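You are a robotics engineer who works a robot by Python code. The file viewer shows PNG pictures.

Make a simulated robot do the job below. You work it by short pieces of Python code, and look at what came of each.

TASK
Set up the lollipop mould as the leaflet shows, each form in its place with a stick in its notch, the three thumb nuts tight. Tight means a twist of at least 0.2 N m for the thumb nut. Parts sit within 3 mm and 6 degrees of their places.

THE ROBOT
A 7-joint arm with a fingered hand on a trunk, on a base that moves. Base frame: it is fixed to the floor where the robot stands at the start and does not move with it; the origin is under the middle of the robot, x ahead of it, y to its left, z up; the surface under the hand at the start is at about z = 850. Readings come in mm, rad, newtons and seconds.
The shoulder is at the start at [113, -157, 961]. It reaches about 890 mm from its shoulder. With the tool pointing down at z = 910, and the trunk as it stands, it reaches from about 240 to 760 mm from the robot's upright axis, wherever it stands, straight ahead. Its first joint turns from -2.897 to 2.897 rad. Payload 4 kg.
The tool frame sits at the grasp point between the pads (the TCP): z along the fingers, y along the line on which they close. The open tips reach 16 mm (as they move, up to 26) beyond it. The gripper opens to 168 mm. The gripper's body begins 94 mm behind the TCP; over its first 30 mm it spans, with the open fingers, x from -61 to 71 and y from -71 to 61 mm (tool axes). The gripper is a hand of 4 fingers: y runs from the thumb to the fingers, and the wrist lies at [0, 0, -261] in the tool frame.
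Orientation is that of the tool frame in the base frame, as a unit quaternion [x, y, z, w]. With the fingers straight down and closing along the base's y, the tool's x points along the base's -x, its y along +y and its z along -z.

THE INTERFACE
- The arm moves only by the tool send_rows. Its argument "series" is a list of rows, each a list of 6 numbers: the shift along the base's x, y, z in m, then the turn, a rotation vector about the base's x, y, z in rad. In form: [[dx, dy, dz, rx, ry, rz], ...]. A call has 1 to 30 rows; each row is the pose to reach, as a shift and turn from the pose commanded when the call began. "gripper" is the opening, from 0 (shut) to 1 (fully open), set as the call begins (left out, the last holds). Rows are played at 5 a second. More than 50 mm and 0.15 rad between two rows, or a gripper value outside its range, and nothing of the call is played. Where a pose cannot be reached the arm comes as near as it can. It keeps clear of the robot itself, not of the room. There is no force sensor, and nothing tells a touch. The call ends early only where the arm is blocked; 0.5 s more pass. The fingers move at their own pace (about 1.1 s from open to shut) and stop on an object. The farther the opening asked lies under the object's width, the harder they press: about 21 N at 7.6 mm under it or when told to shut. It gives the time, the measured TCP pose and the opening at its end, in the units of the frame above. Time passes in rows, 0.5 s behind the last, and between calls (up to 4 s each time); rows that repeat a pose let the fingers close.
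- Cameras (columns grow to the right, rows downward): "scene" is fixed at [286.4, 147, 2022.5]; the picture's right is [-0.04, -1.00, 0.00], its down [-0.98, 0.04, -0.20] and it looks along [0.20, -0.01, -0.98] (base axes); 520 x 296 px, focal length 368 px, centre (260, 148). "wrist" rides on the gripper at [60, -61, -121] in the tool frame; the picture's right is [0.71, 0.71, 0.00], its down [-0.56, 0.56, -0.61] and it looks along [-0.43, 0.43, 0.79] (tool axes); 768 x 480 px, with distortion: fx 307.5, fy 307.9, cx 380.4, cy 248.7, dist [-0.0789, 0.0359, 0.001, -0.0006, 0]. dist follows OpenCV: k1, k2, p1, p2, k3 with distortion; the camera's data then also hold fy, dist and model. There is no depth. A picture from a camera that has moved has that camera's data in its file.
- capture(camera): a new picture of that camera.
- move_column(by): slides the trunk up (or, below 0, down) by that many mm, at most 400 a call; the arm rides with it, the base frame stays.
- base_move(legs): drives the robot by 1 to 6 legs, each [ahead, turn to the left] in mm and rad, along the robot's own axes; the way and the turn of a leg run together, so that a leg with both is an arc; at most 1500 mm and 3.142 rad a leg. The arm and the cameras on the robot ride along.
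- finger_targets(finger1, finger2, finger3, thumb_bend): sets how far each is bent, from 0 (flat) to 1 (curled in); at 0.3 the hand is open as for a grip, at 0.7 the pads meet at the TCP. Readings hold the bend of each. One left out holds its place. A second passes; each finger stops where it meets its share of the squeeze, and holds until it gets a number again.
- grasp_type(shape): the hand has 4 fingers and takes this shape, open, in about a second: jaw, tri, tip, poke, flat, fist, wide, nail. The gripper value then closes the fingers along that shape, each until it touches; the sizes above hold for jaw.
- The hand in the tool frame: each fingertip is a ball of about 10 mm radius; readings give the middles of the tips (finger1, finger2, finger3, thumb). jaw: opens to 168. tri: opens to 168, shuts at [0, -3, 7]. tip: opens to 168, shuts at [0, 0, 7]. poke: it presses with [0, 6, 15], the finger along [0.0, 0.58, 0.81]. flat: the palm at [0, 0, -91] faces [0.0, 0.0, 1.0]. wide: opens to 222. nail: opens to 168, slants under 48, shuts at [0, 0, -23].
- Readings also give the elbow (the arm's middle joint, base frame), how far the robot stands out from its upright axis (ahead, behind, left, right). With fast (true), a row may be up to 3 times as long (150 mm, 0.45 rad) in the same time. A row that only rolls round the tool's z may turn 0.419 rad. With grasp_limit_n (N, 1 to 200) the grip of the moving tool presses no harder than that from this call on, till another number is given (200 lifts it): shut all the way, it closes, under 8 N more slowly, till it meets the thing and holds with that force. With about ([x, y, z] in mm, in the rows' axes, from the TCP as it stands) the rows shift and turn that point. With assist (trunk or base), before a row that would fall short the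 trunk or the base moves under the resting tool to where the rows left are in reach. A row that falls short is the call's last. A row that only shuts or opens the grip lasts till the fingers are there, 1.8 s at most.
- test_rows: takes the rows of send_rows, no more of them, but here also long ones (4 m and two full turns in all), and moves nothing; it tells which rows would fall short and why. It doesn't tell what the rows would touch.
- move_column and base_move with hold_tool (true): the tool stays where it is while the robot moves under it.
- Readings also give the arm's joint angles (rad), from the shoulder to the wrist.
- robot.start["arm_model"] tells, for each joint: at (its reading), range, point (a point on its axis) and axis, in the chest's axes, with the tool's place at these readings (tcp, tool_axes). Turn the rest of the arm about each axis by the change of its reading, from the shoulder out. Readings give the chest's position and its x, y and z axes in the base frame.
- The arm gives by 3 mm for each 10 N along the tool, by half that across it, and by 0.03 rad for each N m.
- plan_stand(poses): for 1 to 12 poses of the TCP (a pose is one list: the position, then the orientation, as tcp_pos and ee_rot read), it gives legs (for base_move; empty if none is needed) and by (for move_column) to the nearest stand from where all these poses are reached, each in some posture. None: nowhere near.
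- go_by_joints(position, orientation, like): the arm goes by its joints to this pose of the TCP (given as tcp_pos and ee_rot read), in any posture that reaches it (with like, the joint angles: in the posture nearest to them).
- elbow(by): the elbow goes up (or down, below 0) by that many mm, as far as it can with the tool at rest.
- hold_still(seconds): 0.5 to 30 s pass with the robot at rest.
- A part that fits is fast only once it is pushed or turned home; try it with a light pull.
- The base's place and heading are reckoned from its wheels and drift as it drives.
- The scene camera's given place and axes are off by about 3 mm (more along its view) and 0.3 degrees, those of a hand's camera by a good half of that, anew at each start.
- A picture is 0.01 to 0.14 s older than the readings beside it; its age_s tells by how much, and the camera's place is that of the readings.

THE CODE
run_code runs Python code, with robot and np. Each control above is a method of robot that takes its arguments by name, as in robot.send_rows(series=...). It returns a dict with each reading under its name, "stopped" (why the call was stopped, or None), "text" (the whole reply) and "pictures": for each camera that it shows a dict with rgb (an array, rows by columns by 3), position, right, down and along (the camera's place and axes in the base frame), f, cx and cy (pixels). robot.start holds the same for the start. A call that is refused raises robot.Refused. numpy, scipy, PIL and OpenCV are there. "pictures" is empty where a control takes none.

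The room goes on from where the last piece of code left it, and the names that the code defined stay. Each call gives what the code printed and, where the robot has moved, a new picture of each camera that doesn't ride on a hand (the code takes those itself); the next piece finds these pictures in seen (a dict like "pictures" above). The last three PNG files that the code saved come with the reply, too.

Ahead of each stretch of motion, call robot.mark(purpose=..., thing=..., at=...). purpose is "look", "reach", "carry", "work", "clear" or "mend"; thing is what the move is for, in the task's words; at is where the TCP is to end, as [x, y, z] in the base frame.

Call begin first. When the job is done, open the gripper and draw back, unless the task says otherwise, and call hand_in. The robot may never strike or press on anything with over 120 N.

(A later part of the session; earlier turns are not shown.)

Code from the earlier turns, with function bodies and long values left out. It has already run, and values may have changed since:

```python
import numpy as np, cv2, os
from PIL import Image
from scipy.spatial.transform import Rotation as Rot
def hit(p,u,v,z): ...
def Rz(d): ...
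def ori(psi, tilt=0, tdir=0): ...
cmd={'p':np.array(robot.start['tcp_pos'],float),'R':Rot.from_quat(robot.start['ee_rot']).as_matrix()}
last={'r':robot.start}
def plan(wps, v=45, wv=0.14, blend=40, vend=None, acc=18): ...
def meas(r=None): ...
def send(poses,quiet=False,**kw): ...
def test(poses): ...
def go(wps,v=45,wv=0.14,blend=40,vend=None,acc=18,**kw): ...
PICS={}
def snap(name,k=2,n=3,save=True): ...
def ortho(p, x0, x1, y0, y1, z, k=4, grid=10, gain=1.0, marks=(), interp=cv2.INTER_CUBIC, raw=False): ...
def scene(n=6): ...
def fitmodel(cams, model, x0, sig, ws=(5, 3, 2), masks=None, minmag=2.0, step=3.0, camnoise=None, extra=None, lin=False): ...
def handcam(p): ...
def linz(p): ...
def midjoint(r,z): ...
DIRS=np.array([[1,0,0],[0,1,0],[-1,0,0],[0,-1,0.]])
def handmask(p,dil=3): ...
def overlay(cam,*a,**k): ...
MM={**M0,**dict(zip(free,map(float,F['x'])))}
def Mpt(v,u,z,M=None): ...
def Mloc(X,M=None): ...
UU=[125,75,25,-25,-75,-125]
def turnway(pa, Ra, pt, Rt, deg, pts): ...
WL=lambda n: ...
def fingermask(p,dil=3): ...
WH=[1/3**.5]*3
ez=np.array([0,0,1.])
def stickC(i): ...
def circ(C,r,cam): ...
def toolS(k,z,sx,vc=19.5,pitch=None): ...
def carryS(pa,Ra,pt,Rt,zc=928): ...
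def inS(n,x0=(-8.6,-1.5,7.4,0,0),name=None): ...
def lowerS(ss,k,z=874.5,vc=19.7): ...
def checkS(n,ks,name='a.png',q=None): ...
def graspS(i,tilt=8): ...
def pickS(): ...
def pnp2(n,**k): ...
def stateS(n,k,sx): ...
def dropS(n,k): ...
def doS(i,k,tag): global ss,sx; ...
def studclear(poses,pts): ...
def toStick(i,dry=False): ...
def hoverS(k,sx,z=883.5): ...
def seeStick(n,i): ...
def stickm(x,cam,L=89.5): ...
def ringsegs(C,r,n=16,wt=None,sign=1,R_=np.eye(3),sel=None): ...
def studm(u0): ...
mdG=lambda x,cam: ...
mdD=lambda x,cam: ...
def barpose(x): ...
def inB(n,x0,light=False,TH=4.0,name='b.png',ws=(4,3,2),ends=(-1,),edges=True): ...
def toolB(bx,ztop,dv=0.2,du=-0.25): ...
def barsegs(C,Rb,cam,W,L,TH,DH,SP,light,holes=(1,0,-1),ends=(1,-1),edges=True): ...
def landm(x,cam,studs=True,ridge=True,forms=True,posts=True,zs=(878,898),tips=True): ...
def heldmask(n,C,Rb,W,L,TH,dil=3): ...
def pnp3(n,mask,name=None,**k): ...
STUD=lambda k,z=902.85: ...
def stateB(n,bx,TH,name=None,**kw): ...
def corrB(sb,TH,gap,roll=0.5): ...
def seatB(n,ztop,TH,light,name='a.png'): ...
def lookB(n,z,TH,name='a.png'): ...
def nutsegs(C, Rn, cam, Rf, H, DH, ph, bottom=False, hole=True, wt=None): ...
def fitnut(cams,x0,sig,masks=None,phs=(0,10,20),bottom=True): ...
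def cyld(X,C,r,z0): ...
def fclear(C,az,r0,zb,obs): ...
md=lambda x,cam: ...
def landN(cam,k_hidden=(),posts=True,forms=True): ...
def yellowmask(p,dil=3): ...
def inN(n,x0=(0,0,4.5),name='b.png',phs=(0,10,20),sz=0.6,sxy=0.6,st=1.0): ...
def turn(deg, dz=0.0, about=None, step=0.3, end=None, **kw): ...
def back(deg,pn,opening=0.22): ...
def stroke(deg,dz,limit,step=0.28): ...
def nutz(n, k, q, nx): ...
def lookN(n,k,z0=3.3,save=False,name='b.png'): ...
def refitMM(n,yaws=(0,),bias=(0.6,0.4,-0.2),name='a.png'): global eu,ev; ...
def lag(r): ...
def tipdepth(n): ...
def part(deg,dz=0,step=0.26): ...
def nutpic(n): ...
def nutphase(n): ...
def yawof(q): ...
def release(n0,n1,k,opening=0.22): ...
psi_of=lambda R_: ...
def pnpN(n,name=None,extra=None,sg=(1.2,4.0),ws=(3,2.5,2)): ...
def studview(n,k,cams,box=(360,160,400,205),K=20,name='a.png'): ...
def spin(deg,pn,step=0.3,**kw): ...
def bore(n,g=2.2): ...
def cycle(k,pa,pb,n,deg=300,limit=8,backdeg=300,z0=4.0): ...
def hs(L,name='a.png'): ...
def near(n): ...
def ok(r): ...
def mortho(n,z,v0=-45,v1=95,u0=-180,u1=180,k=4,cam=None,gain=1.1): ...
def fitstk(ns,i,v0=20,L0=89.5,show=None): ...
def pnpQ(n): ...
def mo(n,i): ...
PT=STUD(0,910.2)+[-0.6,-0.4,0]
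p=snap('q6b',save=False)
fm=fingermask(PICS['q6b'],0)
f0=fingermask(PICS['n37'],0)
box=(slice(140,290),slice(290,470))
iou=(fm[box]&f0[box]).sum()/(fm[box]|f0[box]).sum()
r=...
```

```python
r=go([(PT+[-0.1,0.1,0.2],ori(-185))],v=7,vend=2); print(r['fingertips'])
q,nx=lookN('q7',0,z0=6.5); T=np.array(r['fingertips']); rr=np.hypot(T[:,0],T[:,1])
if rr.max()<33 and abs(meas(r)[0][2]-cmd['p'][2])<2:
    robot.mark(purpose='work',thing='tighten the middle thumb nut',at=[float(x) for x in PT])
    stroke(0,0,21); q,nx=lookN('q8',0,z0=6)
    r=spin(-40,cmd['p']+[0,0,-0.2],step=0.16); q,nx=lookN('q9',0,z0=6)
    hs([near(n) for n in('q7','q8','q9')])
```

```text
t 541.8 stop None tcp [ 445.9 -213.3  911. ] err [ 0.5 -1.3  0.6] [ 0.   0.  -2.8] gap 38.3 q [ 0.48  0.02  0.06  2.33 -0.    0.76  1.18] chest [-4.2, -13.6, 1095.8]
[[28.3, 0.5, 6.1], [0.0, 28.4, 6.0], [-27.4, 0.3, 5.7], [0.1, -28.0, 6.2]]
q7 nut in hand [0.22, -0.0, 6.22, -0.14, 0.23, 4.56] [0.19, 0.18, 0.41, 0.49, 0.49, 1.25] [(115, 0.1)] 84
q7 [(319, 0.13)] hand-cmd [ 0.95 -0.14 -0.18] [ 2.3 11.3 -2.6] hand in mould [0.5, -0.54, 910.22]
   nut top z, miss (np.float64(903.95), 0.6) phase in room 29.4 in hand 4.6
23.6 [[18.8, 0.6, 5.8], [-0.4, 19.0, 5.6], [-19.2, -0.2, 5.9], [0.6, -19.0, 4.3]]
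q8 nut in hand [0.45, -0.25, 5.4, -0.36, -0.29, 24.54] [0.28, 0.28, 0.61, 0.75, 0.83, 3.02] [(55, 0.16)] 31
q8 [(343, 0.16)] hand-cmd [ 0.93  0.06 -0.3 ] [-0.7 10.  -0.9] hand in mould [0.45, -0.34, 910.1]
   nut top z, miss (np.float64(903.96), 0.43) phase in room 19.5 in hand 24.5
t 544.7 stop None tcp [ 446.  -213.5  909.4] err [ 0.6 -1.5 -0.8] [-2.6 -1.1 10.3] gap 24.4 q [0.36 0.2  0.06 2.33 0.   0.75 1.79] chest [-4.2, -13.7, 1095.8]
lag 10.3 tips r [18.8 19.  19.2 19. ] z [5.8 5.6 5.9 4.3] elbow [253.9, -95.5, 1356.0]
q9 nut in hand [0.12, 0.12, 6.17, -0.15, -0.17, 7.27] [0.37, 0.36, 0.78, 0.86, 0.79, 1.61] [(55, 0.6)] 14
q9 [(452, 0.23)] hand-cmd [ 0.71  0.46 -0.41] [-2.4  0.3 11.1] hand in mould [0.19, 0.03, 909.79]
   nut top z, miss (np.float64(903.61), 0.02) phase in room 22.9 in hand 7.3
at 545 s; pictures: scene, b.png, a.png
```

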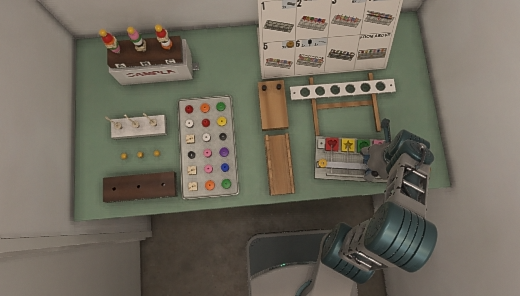

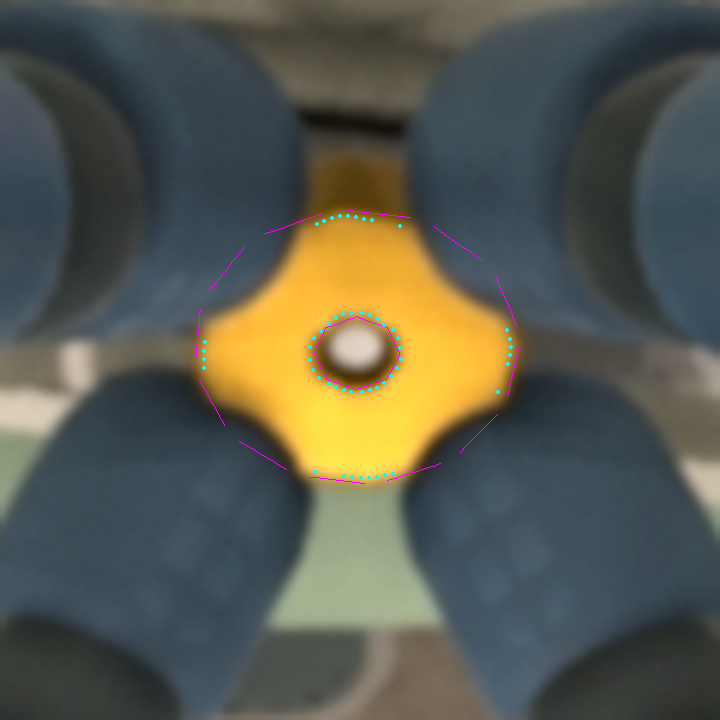

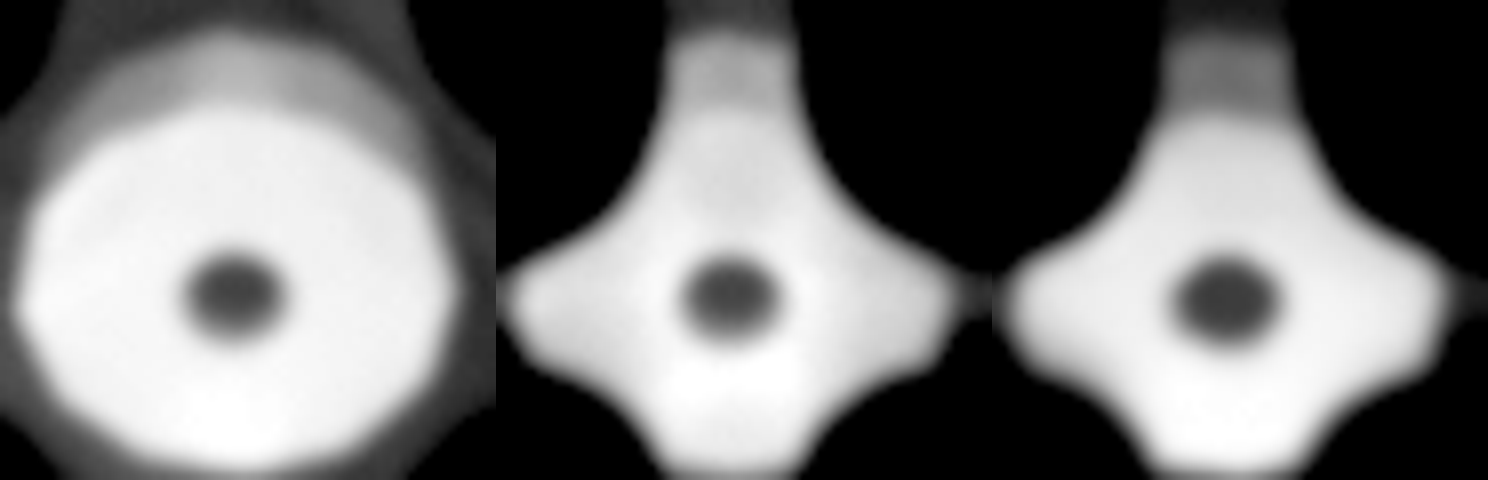

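```python
r=spin(-12,cmd['p'],step=0.1); q,nx=lookN('q10',0,z0=6)
hs([near(n) for n in('q8','q9','q10')])
```

```text
t 545.4 stop None tcp [ 446.  -213.5  909.3] err [ 0.6 -1.5 -0.9] [-5.4 -1.6 18.3] gap 24.4 q [0.33 0.26 0.07 2.32 0.   0.75 1.97] chest [-4.3, -13.5, 1095.9]
lag 18.3 tips r [18.8 19.  19.2 19. ] z [5.8 5.6 5.9 4.3] elbow [261.9, -91.6, 1357.0]
q10 nut in hand [-0.08, 0.25, 6.14, -0.15, -0.14, 34.57] [0.37, 0.36, 0.78, 0.76, 0.85, 1.76] [(57, 0.64)] 16
q10 [(481, 0.3)] hand-cmd [ 0.86  0.54 -0.42] [-3.2  0.8 19.9] hand in mould [0.33, 0.12, 909.78]
   nut top z, miss (np.float64(903.83), 0.12) phase in room 8.7 in hand 4.6
at 545 s; pictures: scene, b.png, a.png
```

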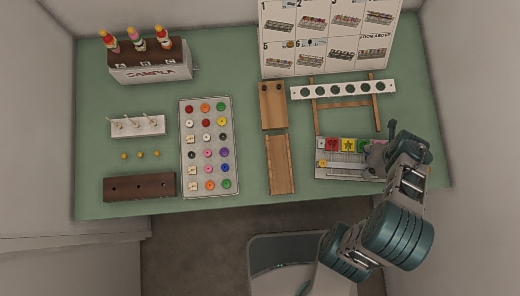

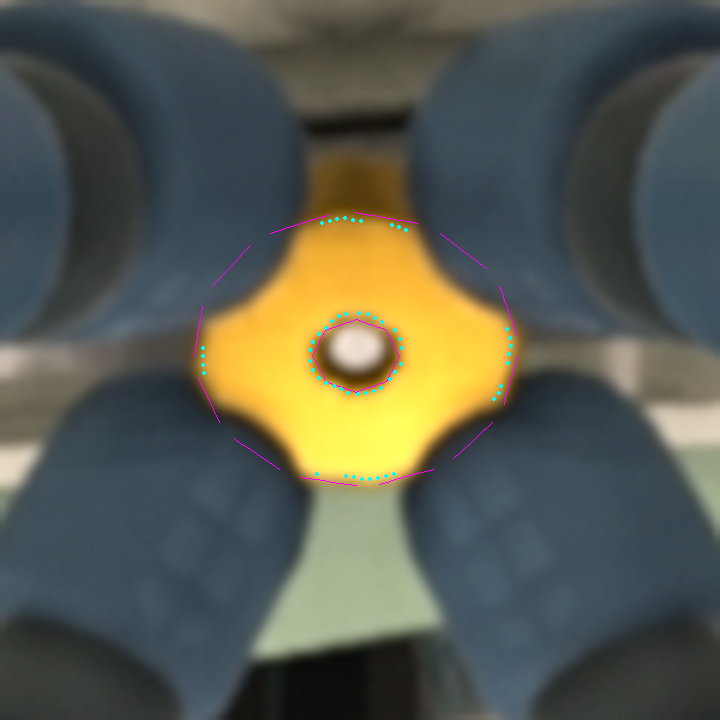

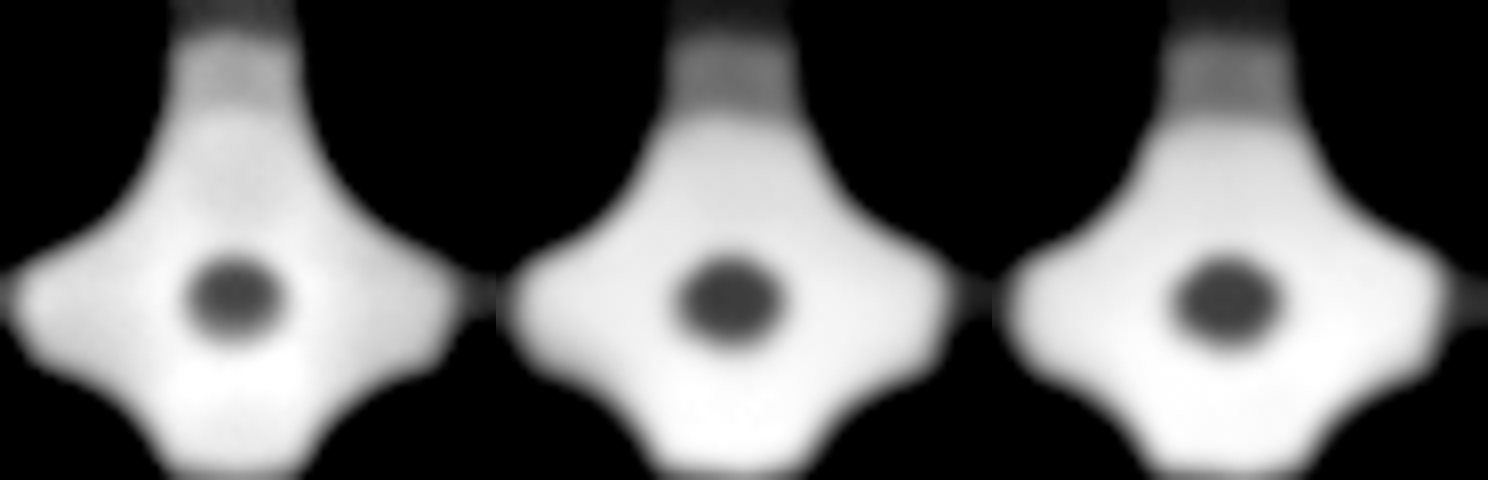

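```python
robot.mark(purpose='clear',thing='middle thumb nut',at=[float(x) for x in cmd['p']])
q,nx=release('q10','q11',0)
Image.fromarray(PICS['q11']['rgb']).resize((1536,960),Image.BICUBIC).save('a.png')
```

```text
q10 [(481, 0.3)] hand-cmd [ 0.86  0.54 -0.42] [-3.2  0.8 19.9] hand in mould [0.33, 0.12, 909.78]
q11 nut in hand [-1.54, 1.5, 8.92, 0.89, 0.8, 4.97] [0.25, 0.25, 0.54, 0.51, 0.51, 1.34] [(111, 0.21)] 52
q11 [(479, 0.3)] hand-cmd [ 0.84  0.43 -0.45] [-4.   0.8  2.5] hand in mould [0.32, 0.02, 909.75]
   nut top z, miss (np.float64(903.95), 0.15) phase in room 8.1 in hand 5.0
spring-back mrad 17.4 -> N m 0.58 reading lag 3.2 depth 3.6
at 546 s; pictures: scene, b.png, a.png
```

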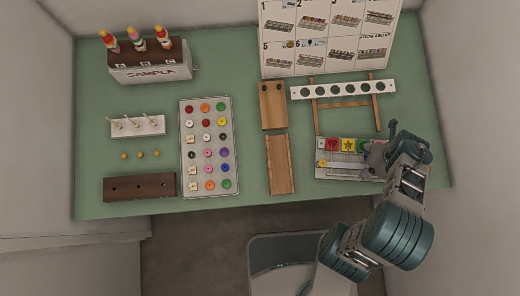

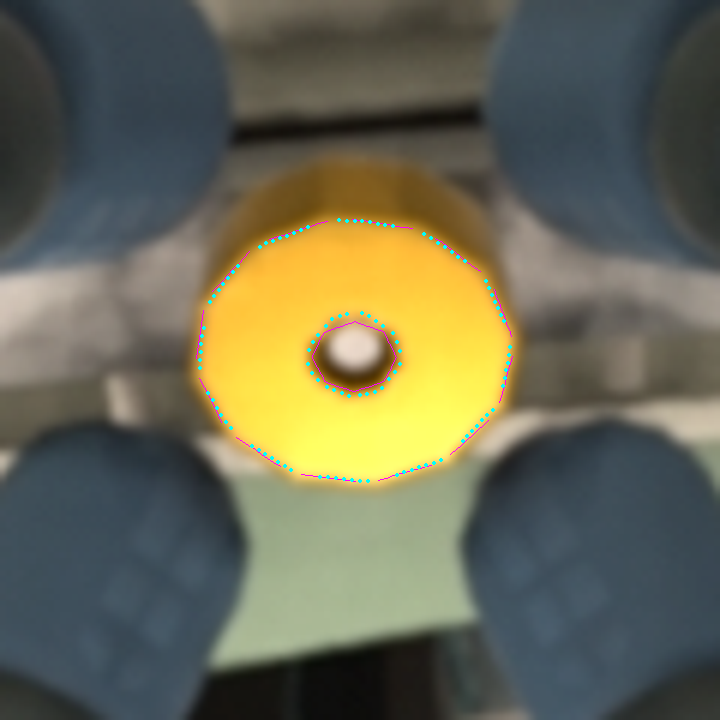

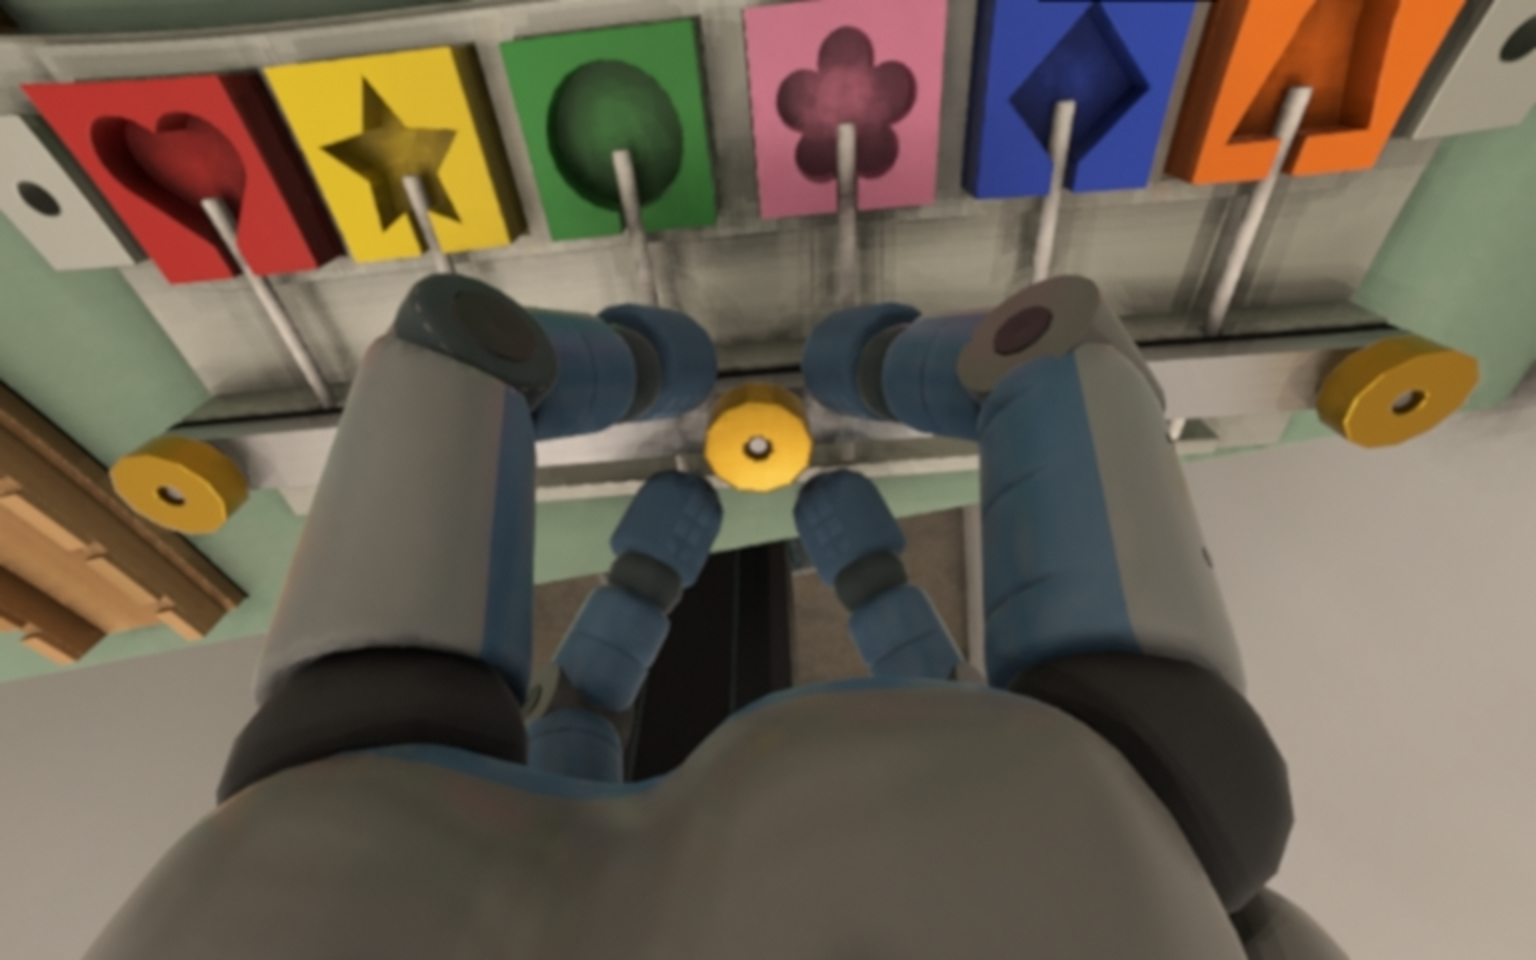

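```python
PT=STUD(1,910.2)+[-1.1,-0.7,0]
robot.mark(purpose='reach',thing='left thumb nut',at=[float(x) for x in PT])
pa=cmd['p'].copy(); Ra=cmd['R'].copy(); dg=-190-(psi_of(Ra)-360)
r=go(turnway(pa,Ra,PT,ori(-190),dg,[(0.0,pa+[0,0,30]),(1,PT+[0,0,30]),(1,PT)]),v=40,blend=14,acc=10,vend=2.5); print(r['fingertips'])
q,nx=lookN('q12',1,z0=6.5)
T=np.array(r['fingertips']); rr=np.hypot(T[:,0],T[:,1])
if rr.max()<31 and np.linalg.norm(meas(r)[0]-cmd['p'])<3:
    robot.mark(purpose='work',thing='tighten the left thumb nut',at=[float(x) for x in PT])
    stroke(0,0,21); q,nx=lookN('q13',1,z0=6)
    r=spin(-18,cmd['p']+[0,0,-0.1],step=0.12); q,nx=lookN('q14',1,z0=6)
    hs([near(n) for n in('q12','q13','q14')])
```

```text
t 550.1 stop None tcp [462.2 -56.1 909.5] err [-1.  -0.7 -0.7] [ 0.2  2.  -3.7] gap 37.7 q [ 0.12  0.   -0.04  2.45  0.    0.73  1.64] chest [-3.6, -11.2, 1096.8]
[[27.8, -0.5, 7.0], [0.1, 28.7, 6.1], [-28.3, -0.4, 5.7], [-0.2, -27.8, 7.3]]
q12 nut in hand [1.02, 0.25, 5.66, 0.28, 0.27, 5.71] [0.19, 0.19, 0.41, 0.48, 0.48, 1.25] [(115, 0.11)] 85
q12 [(171, 0.16)] hand-cmd [ 0.43  0.81 -0.53] [-2.8  1.5 -5.8] hand in mould [-0.48, 157.96, 909.67]
   nut top z, miss (np.float64(903.95), 0.44) phase in room 25.4 in hand 5.7
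21.6 [[20.1, 0.1, 7.0], [-0.2, 20.5, 6.3], [-19.0, -0.3, 5.1], [-0.4, -18.7, 6.1]]
q13 nut in hand [1.05, 0.47, 5.29, 0.27, -0.15, 32.01] [0.28, 0.31, 0.63, 0.73, 0.72, 2.19] [(64, 0.16)] 36
q13 [(181, 0.16)] hand-cmd [ 0.71  1.25 -0.62] [-2.3  0.1 -3.7] hand in mould [-0.25, 158.42, 909.58]
   nut top z, miss (np.float64(903.7), 0.41) phase in room 21.8 in hand 2.0
t 552.4 stop None tcp [464.1 -55.5 909.4] err [ 0.9 -0.1 -0.7] [ 1.5 -2.4 18.1] gap 21.5 q [ 0.07  0.09 -0.04  2.45 -0.    0.73  1.9 ] chest [-3.5, -10.8, 1096.8]
lag 18.1 tips r [20.1 20.5 19.  18.7] z [7.  6.3 5.1 6.1] elbow [248.8, -25.2, 1363.8]
q14 nut in hand [0.31, 1.18, 7.07, 0.41, 0.08, 39.66] [0.31, 0.33, 0.68, 0.77, 0.73, 2.31] [(62, 0.4)] 24
q14 [(307, 0.27)] hand-cmd [ 0.8   1.49 -0.4 ] [ 3.1 -1.2 16.7] hand in mould [-0.19, 158.67, 909.7]
   nut top z, miss (np.float64(903.62), 0.18) phase in room 12.6 in hand 9.7
at 552 s; pictures: scene, b.png, a.png
```

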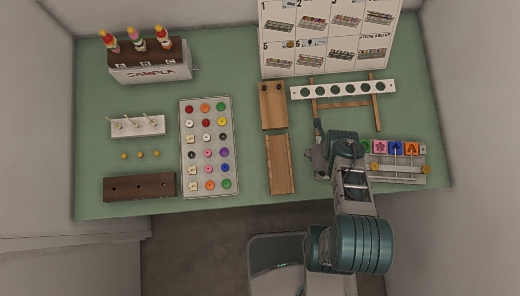

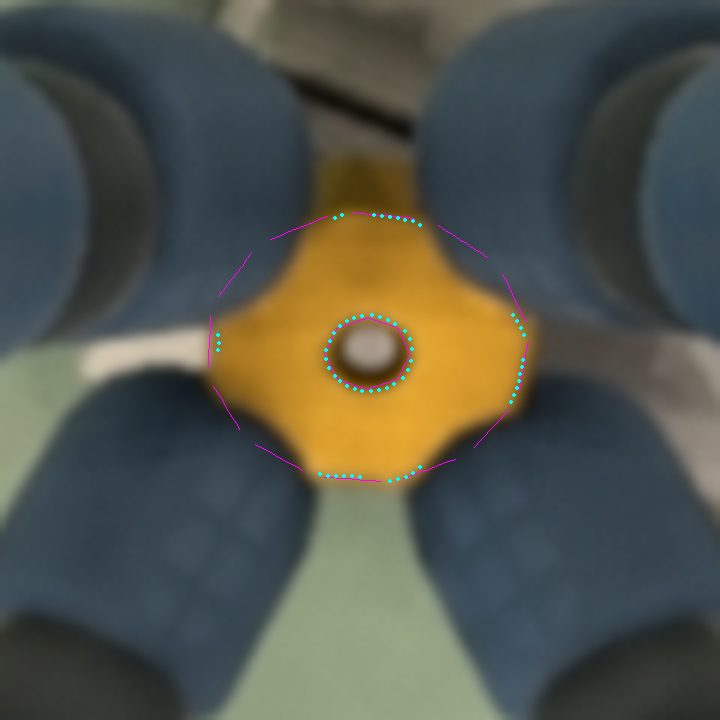

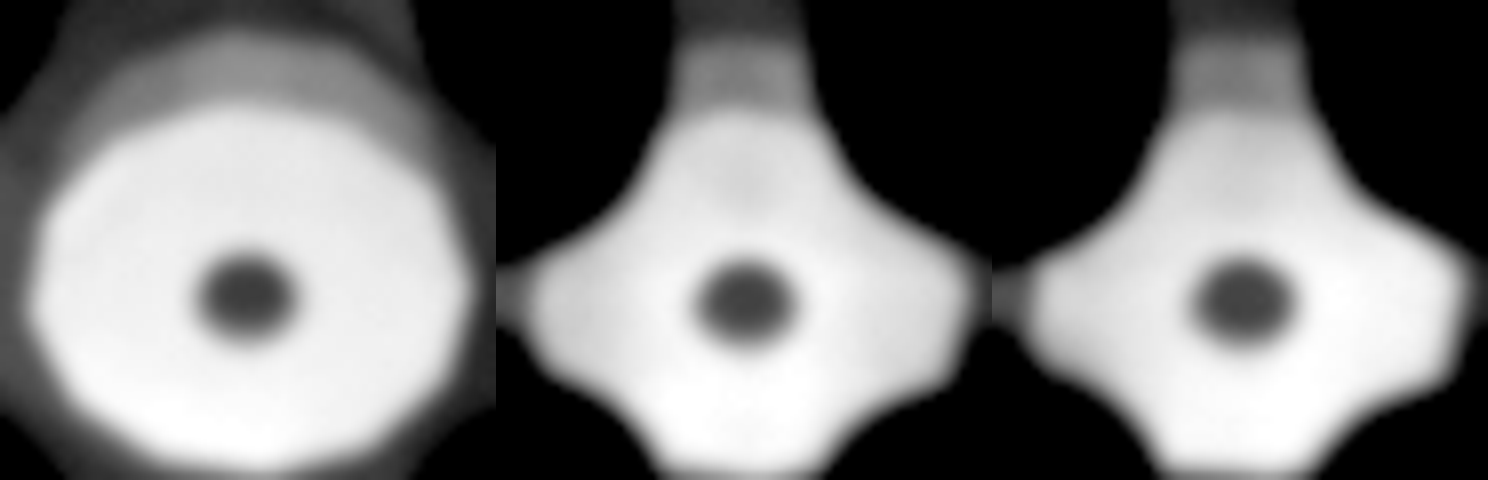

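```python
robot.mark(purpose='clear',thing='left thumb nut',at=[float(x) for x in cmd['p']])
q,nx=release('q14','q15',1)
sc=scene(10)
ortho(sc,620,830,-340,60,870.4,k=4,grid=20,gain=1.0).save('a.png')
print(WH)
```

```text
q14 [(307, 0.27)] hand-cmd [ 0.8   1.49 -0.4 ] [ 3.1 -1.2 16.7] hand in mould [-0.19, 158.67, 909.7]
q15 nut in hand [-0.55, 0.29, 8.56, -0.03, 0.1, 10.78] [0.21, 0.21, 0.46, 0.51, 0.5, 1.3] [(113, 0.17)] 62
q15 [(310, 0.27)] hand-cmd [ 0.52 -0.05  0.2 ] [ 2.1 -1.9 -0.7] hand in mould [-0.29, 157.11, 910.3]
   nut top z, miss (np.float64(903.84), 0.36) phase in room 12.7 in hand 10.8
spring-back mrad 17.4 -> N m 0.58 reading lag 4.1 depth 3.3
[0.5773502691896258, 0.5773502691896258, 0.5773502691896258]
at 554 s; pictures: scene, b.png, a.png
```

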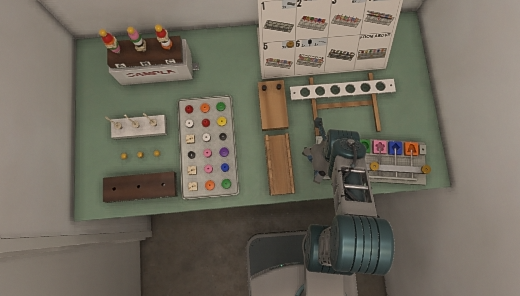

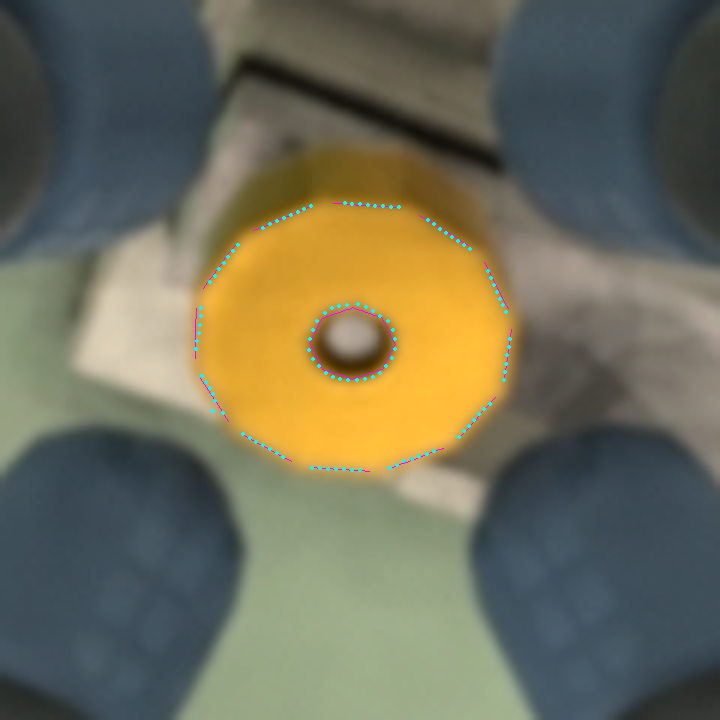

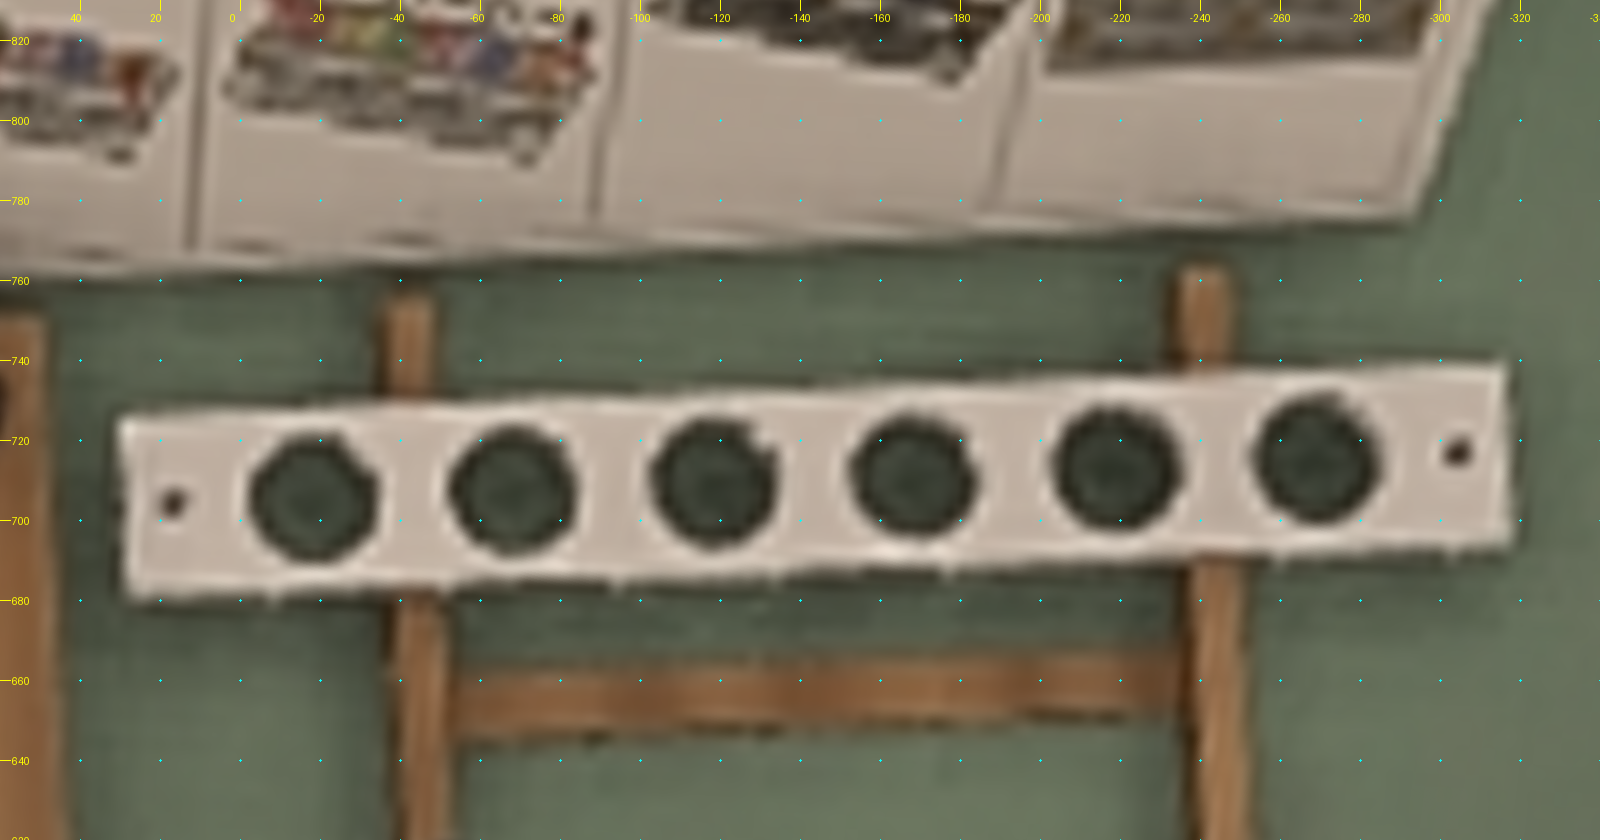

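```python
def platesegs(C,Rb,cam,W=44.5,L=345,TH=7.5,DB=30,DH=6.8,SP=160,bottom=False):
    a,b,n=Rb.T; out=[]; v=cam['position']-C; ys=np.linspace(-L/2+3,L/2-3,13)
    for s in(1,-1):
        for y0,y1 in zip(ys[:-1],ys[1:]):
            out.append((C+s*a*W/2+b*y0,C+s*a*W/2+b*y1,WH,-s*a))
            if bottom: out.append((C+s*a*W/2+b*y0-TH*n,C+s*a*W/2+b*y1-TH*n,[0.7,0,0.7] if v@a*s>W/2+15 else [0,0,0],n))
        out.append((C+s*b*L/2-a*(W/2-2),C+s*b*L/2+a*(W/2-2),WH,-s*b))
        out+=ringsegs(C+s*SP*b,DH/2,12,WH,-1,Rb)
    for u in UU:
        H=C+u*b; out+=ringsegs(H,DB/2,16,WH,-1,Rb)
        if bottom:
            vv=cam['position']-H; h=vv@n; vv=vv-n*h; sh=np.linalg.norm(vv)*TH/h; vv/=np.linalg.norm(vv)
            out+=ringsegs(H-TH*n,DB/2,16,[0.7,0,0.7],-1,Rb,sel=lambda m:(m@vv<-0.55*DB/2) and sh>4)
    return out
ns=['o0','p0','o1','p1','o2']; cams=[WL(n) for n in ns]; masks=[handmask(PICS[n],2) for n in ns]
mdP=lambda x,cam:platesegs(np.array(x[:3]),Rz(x[3]),cam,*x[4:],bottom=True)
f=fitmodel(cams,mdP,[715,-149.3,870.6,2.2,44.5,345,7.5,30.5,6.8,160],[3,3,1.5,0.5,1,2,1.5,1.5,0.6,0.3],ws=(6,4,3,2),masks=masks,step=2.5,minmag=1.5,camnoise=(0.8,3))
print(f['x'].round(2),f['sd'].round(2),f['rms']); PL=f['x'].copy()
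hs([overlay(f['cams'][i],mdP(f['x'],f['cams'][i]),E=f['E'][i],box=b,k=3,gain=1.0) for i,b in((1,(0,100,330,300)),(0,(0,230,200,430)))])
```

```text
[ 7.1117e+02 -1.4920e+02  8.7009e+02  1.6400e+00  4.3790e+01  3.4381e+02
  2.0000e-02  3.3950e+01  7.0800e+00  1.5994e+02] [0.55 0.46 0.48 0.09 0.08 0.32 0.05 0.05 0.32 0.22] [(218, 0.06), (334, 0.07), (208, 0.05), (363, 0.07), (52, 0.05)]
at 554 s; pictures: a.png
```

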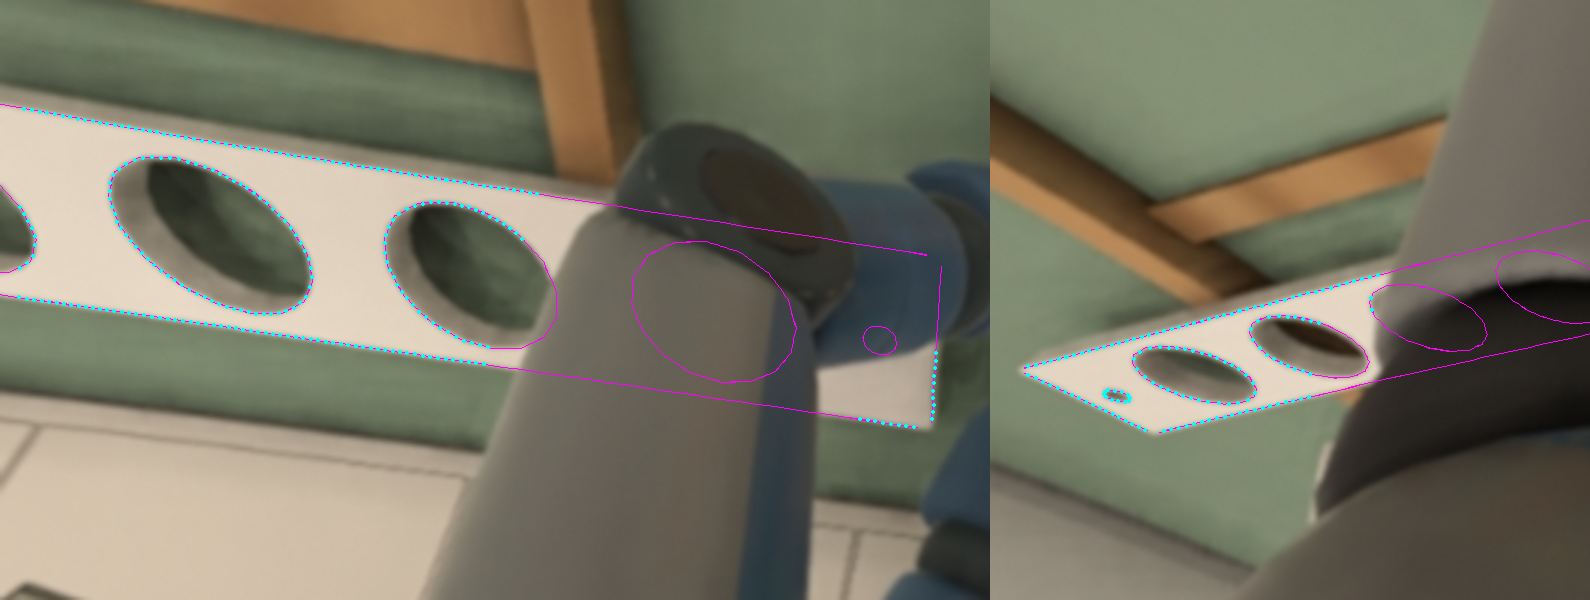

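```python
c=f['cams'][1]; C=PL[:3]; Rb=Rz(PL[3]); S=[]
for th in(4,6,8): S+=ringsegs(C+25*Rb[:,1]-th*ez,17,24)+ringsegs(C+75*Rb[:,1]-th*ez,17,24)
overlay(c,S,box=(20,120,200,230),k=8,gain=1.2).save('a.png')
# leaflet plane from the wrist pictures
print(hit(c,5/2,462/2,850),hit(c,320/2,500/2,850),hit(c,600/2,541/2,850))
def fpts(tp,R_,r0):
    M=midjoint(r0,6.8); t=np.linspace(0,1,25); out=[]
    for d in DIRS: out.append(tp+(np.outer(r0+t*(M[0]-r0),d)+np.outer(6.8+t*(M[1]-6.8),ez))@R_.T)
    return np.array(out)
for r0 in(41,51):
  for off in(22,25,28):
    X=fpts(Mpt(67,off,882.3+6.8),ori(-45+MM['yaw']),r0).reshape(-1,3); Y=np.array([Mloc(x) for x in X])
    dn=np.hypot(np.maximum(0,np.hypot(Y[:,0],Y[:,1])-13.5),np.maximum(0,Y[:,2]-904)).min()-11
    ds=min(np.sqrt(np.maximum(0,Y[:,0]-65)**2+(Y[:,1]-u)**2+(Y[:,2]-875.2)**2).min() for u in UU)-1.75-10
    print(r0,off,'nut',round(dn,1),'sticks',round(ds,1))
```

```text
[ 782.25047164 -211.13174563  850.        ] [776.86232545 -97.7689057  850.        ] [774.52498345  14.89682428 850.        ]
41 22 nut 8.4 sticks 7.6
41 25 nut 6.9 sticks 10.4
41 28 nut 5.7 sticks 7.6
51 22 nut 7.4 sticks 1.3
51 25 nut 5.5 sticks 3.9
51 28 nut 3.7 sticks 1.3
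at 554 s; pictures: a.png
```

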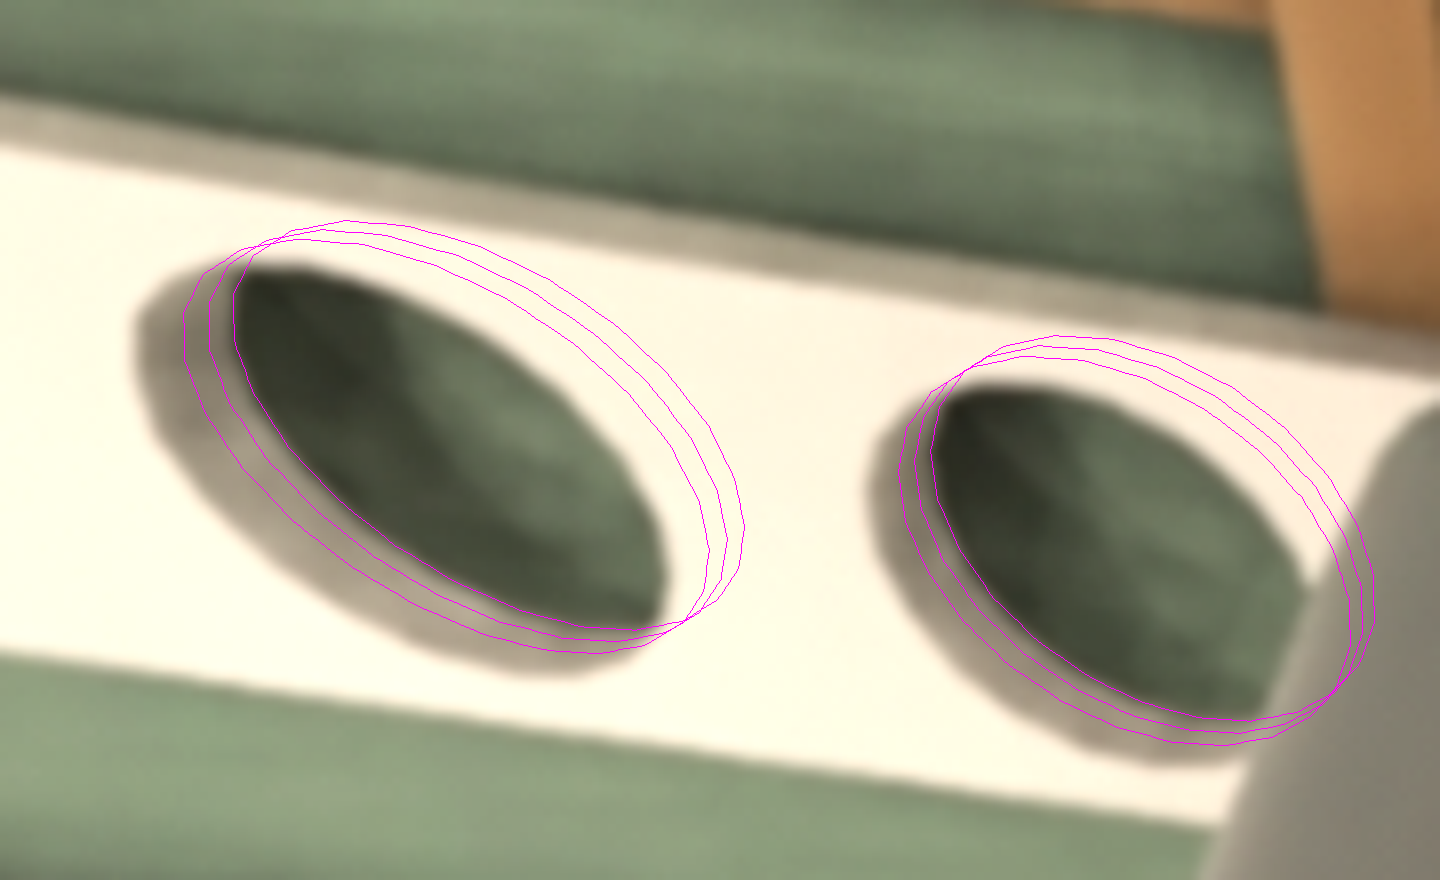

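```python
PC=np.array([711.3,-149.2,870.1]); PY=1.9; GO=25
GP=PC+Rz(PY)@[0,GO,0]+[0,0,3.8]
robot.mark(purpose='reach',thing='top plate',at=[float(x) for x in GP])
pa=cmd['p'].copy(); Ra=cmd['R'].copy(); tgt=GP+[-0.4,0,26]; dg=(-45+PY)-(psi_of(Ra)-360); print(dg)
W=turnway(pa,Ra,tgt,ori(-45+PY),dg,[(0.02,pa+[0,0,34]),(0.5,(pa+tgt)/2*[1,1,0]+[0,0,950]),(0.97,tgt+[-6,2,30]),(1,tgt)])
poses=plan(W,v=45,wv=0.147,blend=26); print(len(poses),test(poses))
r=send(poses[:3],quiet=True) if False else None
r=send(poses,gripper=0.22) if False else None
r=send(poses[:2],quiet=True); r=send(poses[2:],gripper=0.51); print(r['fingertips'])
p=snap('u0'); c=WL('u0')
mdP=lambda x,cam:platesegs(np.array(x[:3]),Rz(x[3]),cam,43.9,343.9,8,33.95,7.0,160)
f=fitmodel([c],mdP,[*PC,PY],[3,3,1.5,0.7],ws=(6,4,3,2),masks=[handmask(p,2)],step=2.5,minmag=1.5); print(f['x'].round(2),f['sd'].round(2),f['rms'])
overlay(c,mdP(f['x'],c),E=f['E'][0],box=(0,60,768,360),k=2,gain=1.0).save('a.png')
```

```text
164.9
23 every row is in reach
fingertips at the last pose, as now bent (base frame): [[690.0, -106.0, 894.0], [729.0, -104.0, 894.0], [730.0, -144.0, 894.0], [691.0, -145.0, 894.0]]
t 559.1 stop None tcp [ 710.3 -124.6  899.9] err [ 0.2 -0.4  0. ] [3.3 3.  5. ] gap 85.3 q [ 0.38 -0.26  0.87  1.09 -0.01  1.18 -0.93] chest [-3.5, -11.2, 1096.8]
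[[51.8, -0.2, 6.3], [0.2, 52.0, 8.2], [-52.0, -0.4, 6.9], [0.2, -52.4, 7.6]]
[ 710.73 -148.66  871.47    1.61] [0.03 0.03 0.04 0.01] [(449, 0.13)]
at 559 s; pictures: scene, u0.png, a.png
```

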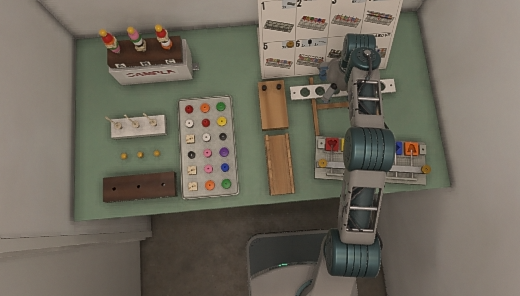

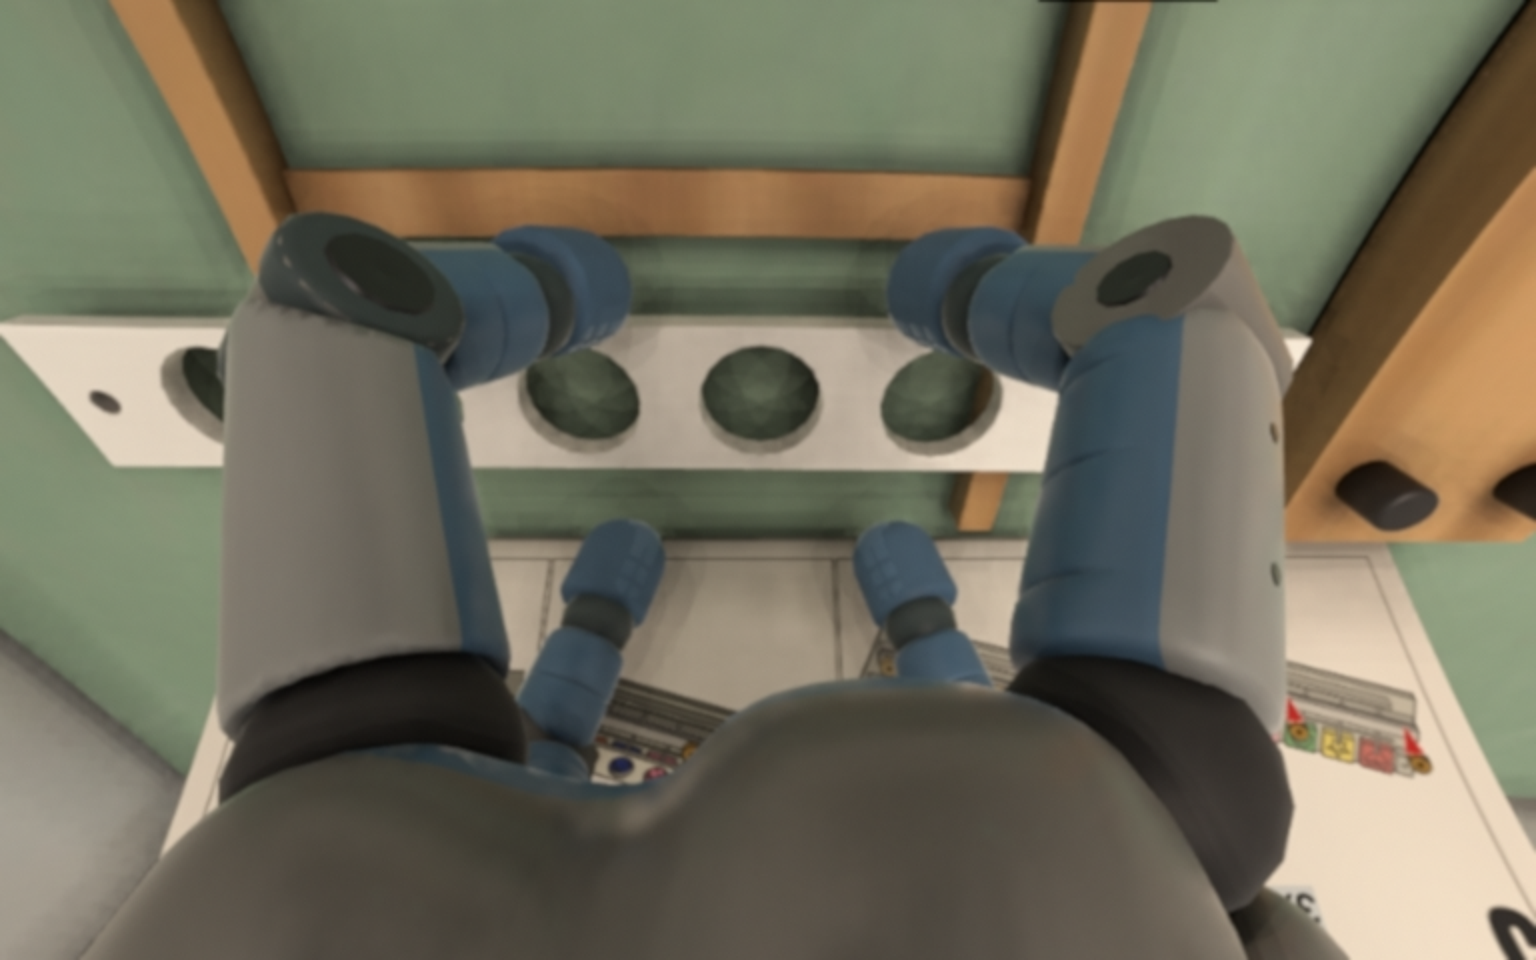

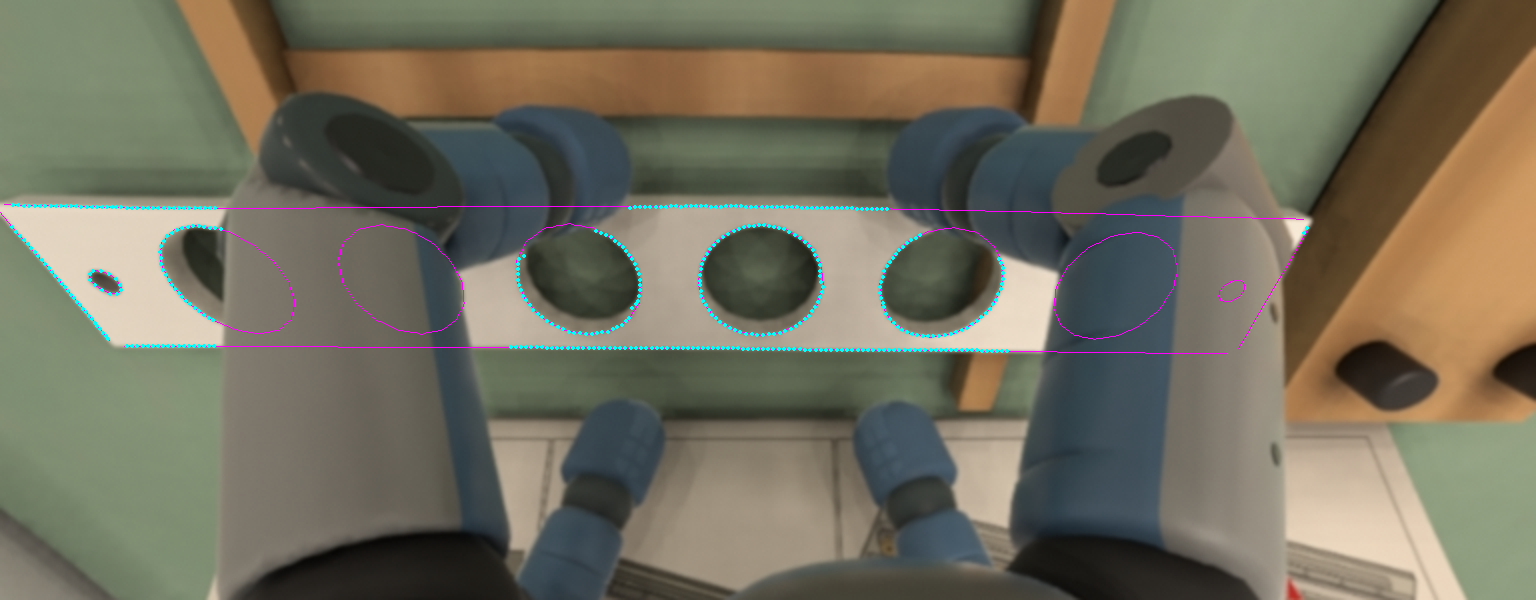

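```python
PC=f['x'][:3].copy(); PY=f['x'][3]; GP=PC+Rz(PY)@[0,GO,0]+[0,0,3.5]
r=go([(GP+[-0.2,0,0],ori(-45+PY))],v=12,vend=3); print(r['fingertips'])
r=stroke(0,0,14)
RP0=ori(-45).T@np.eye(3)   # plate axes in the tool frame when square
def inP(n,x0=None,name='a.png'):
    p=PICS[n]; c=linz(handcam(p)); C0=RP0@np.array([0,-GO,-3.5])
    md=lambda x,cam:platesegs(C0+RP0@np.array(x[:3]),RP0@Rot.from_rotvec(np.radians(x[3:6])).as_matrix(),cam,43.9,343.9,8,33.95,7.0,160)
    g=fitmodel([c],md,np.zeros(6) if x0 is None else x0,[2,2,2,1.5,2,1.5],ws=(6,4,3,2),masks=[handmask(p,2)],step=2.5,minmag=1.5); x=g['x']
    print(n,'plate in hand',x.round(2).tolist(),g['sd'].round(2).tolist(),g['rms'])
    if name: overlay(c,md(x,c),E=g['E'][0],box=(0,60,768,360),k=2,gain=1.0).save(name)
    return x,C0+RP0@x[:3],RP0@Rot.from_rotvec(np.radians(x[3:6])).as_matrix()
snap('u1',save=False); xP,Cp,Rp=inP('u1'); print(meas()[0]-cmd['p'])
```

```text
t 560.2 stop None tcp [ 709.9 -123.8  875.4] err [ 0.1 -0.1  0.4] [0.7 1.9 8.2] gap 85.3 q [ 0.39 -0.26  0.91  1.12 -0.    1.12 -0.92] chest [-3.6, -11.2, 1096.8]
[[51.8, -0.2, 6.3], [0.2, 52.0, 8.2], [-52.0, -0.4, 6.9], [0.2, -52.4, 7.6]]
65.0 [[41.3, -0.2, 5.8], [-0.1, 41.4, 6.4], [-40.7, 0.1, 7.1], [-0.2, -40.5, 6.5]]
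u1 plate in hand [0.02, 0.2, -0.63, -0.17, 0.19, -0.17] [0.02, 0.04, 0.03, 0.02, 0.07, 0.01] [(490, 0.1)]
[ 0.16765426 -0.23444615  0.53428861]
at 562 s; pictures: scene, a.png
```

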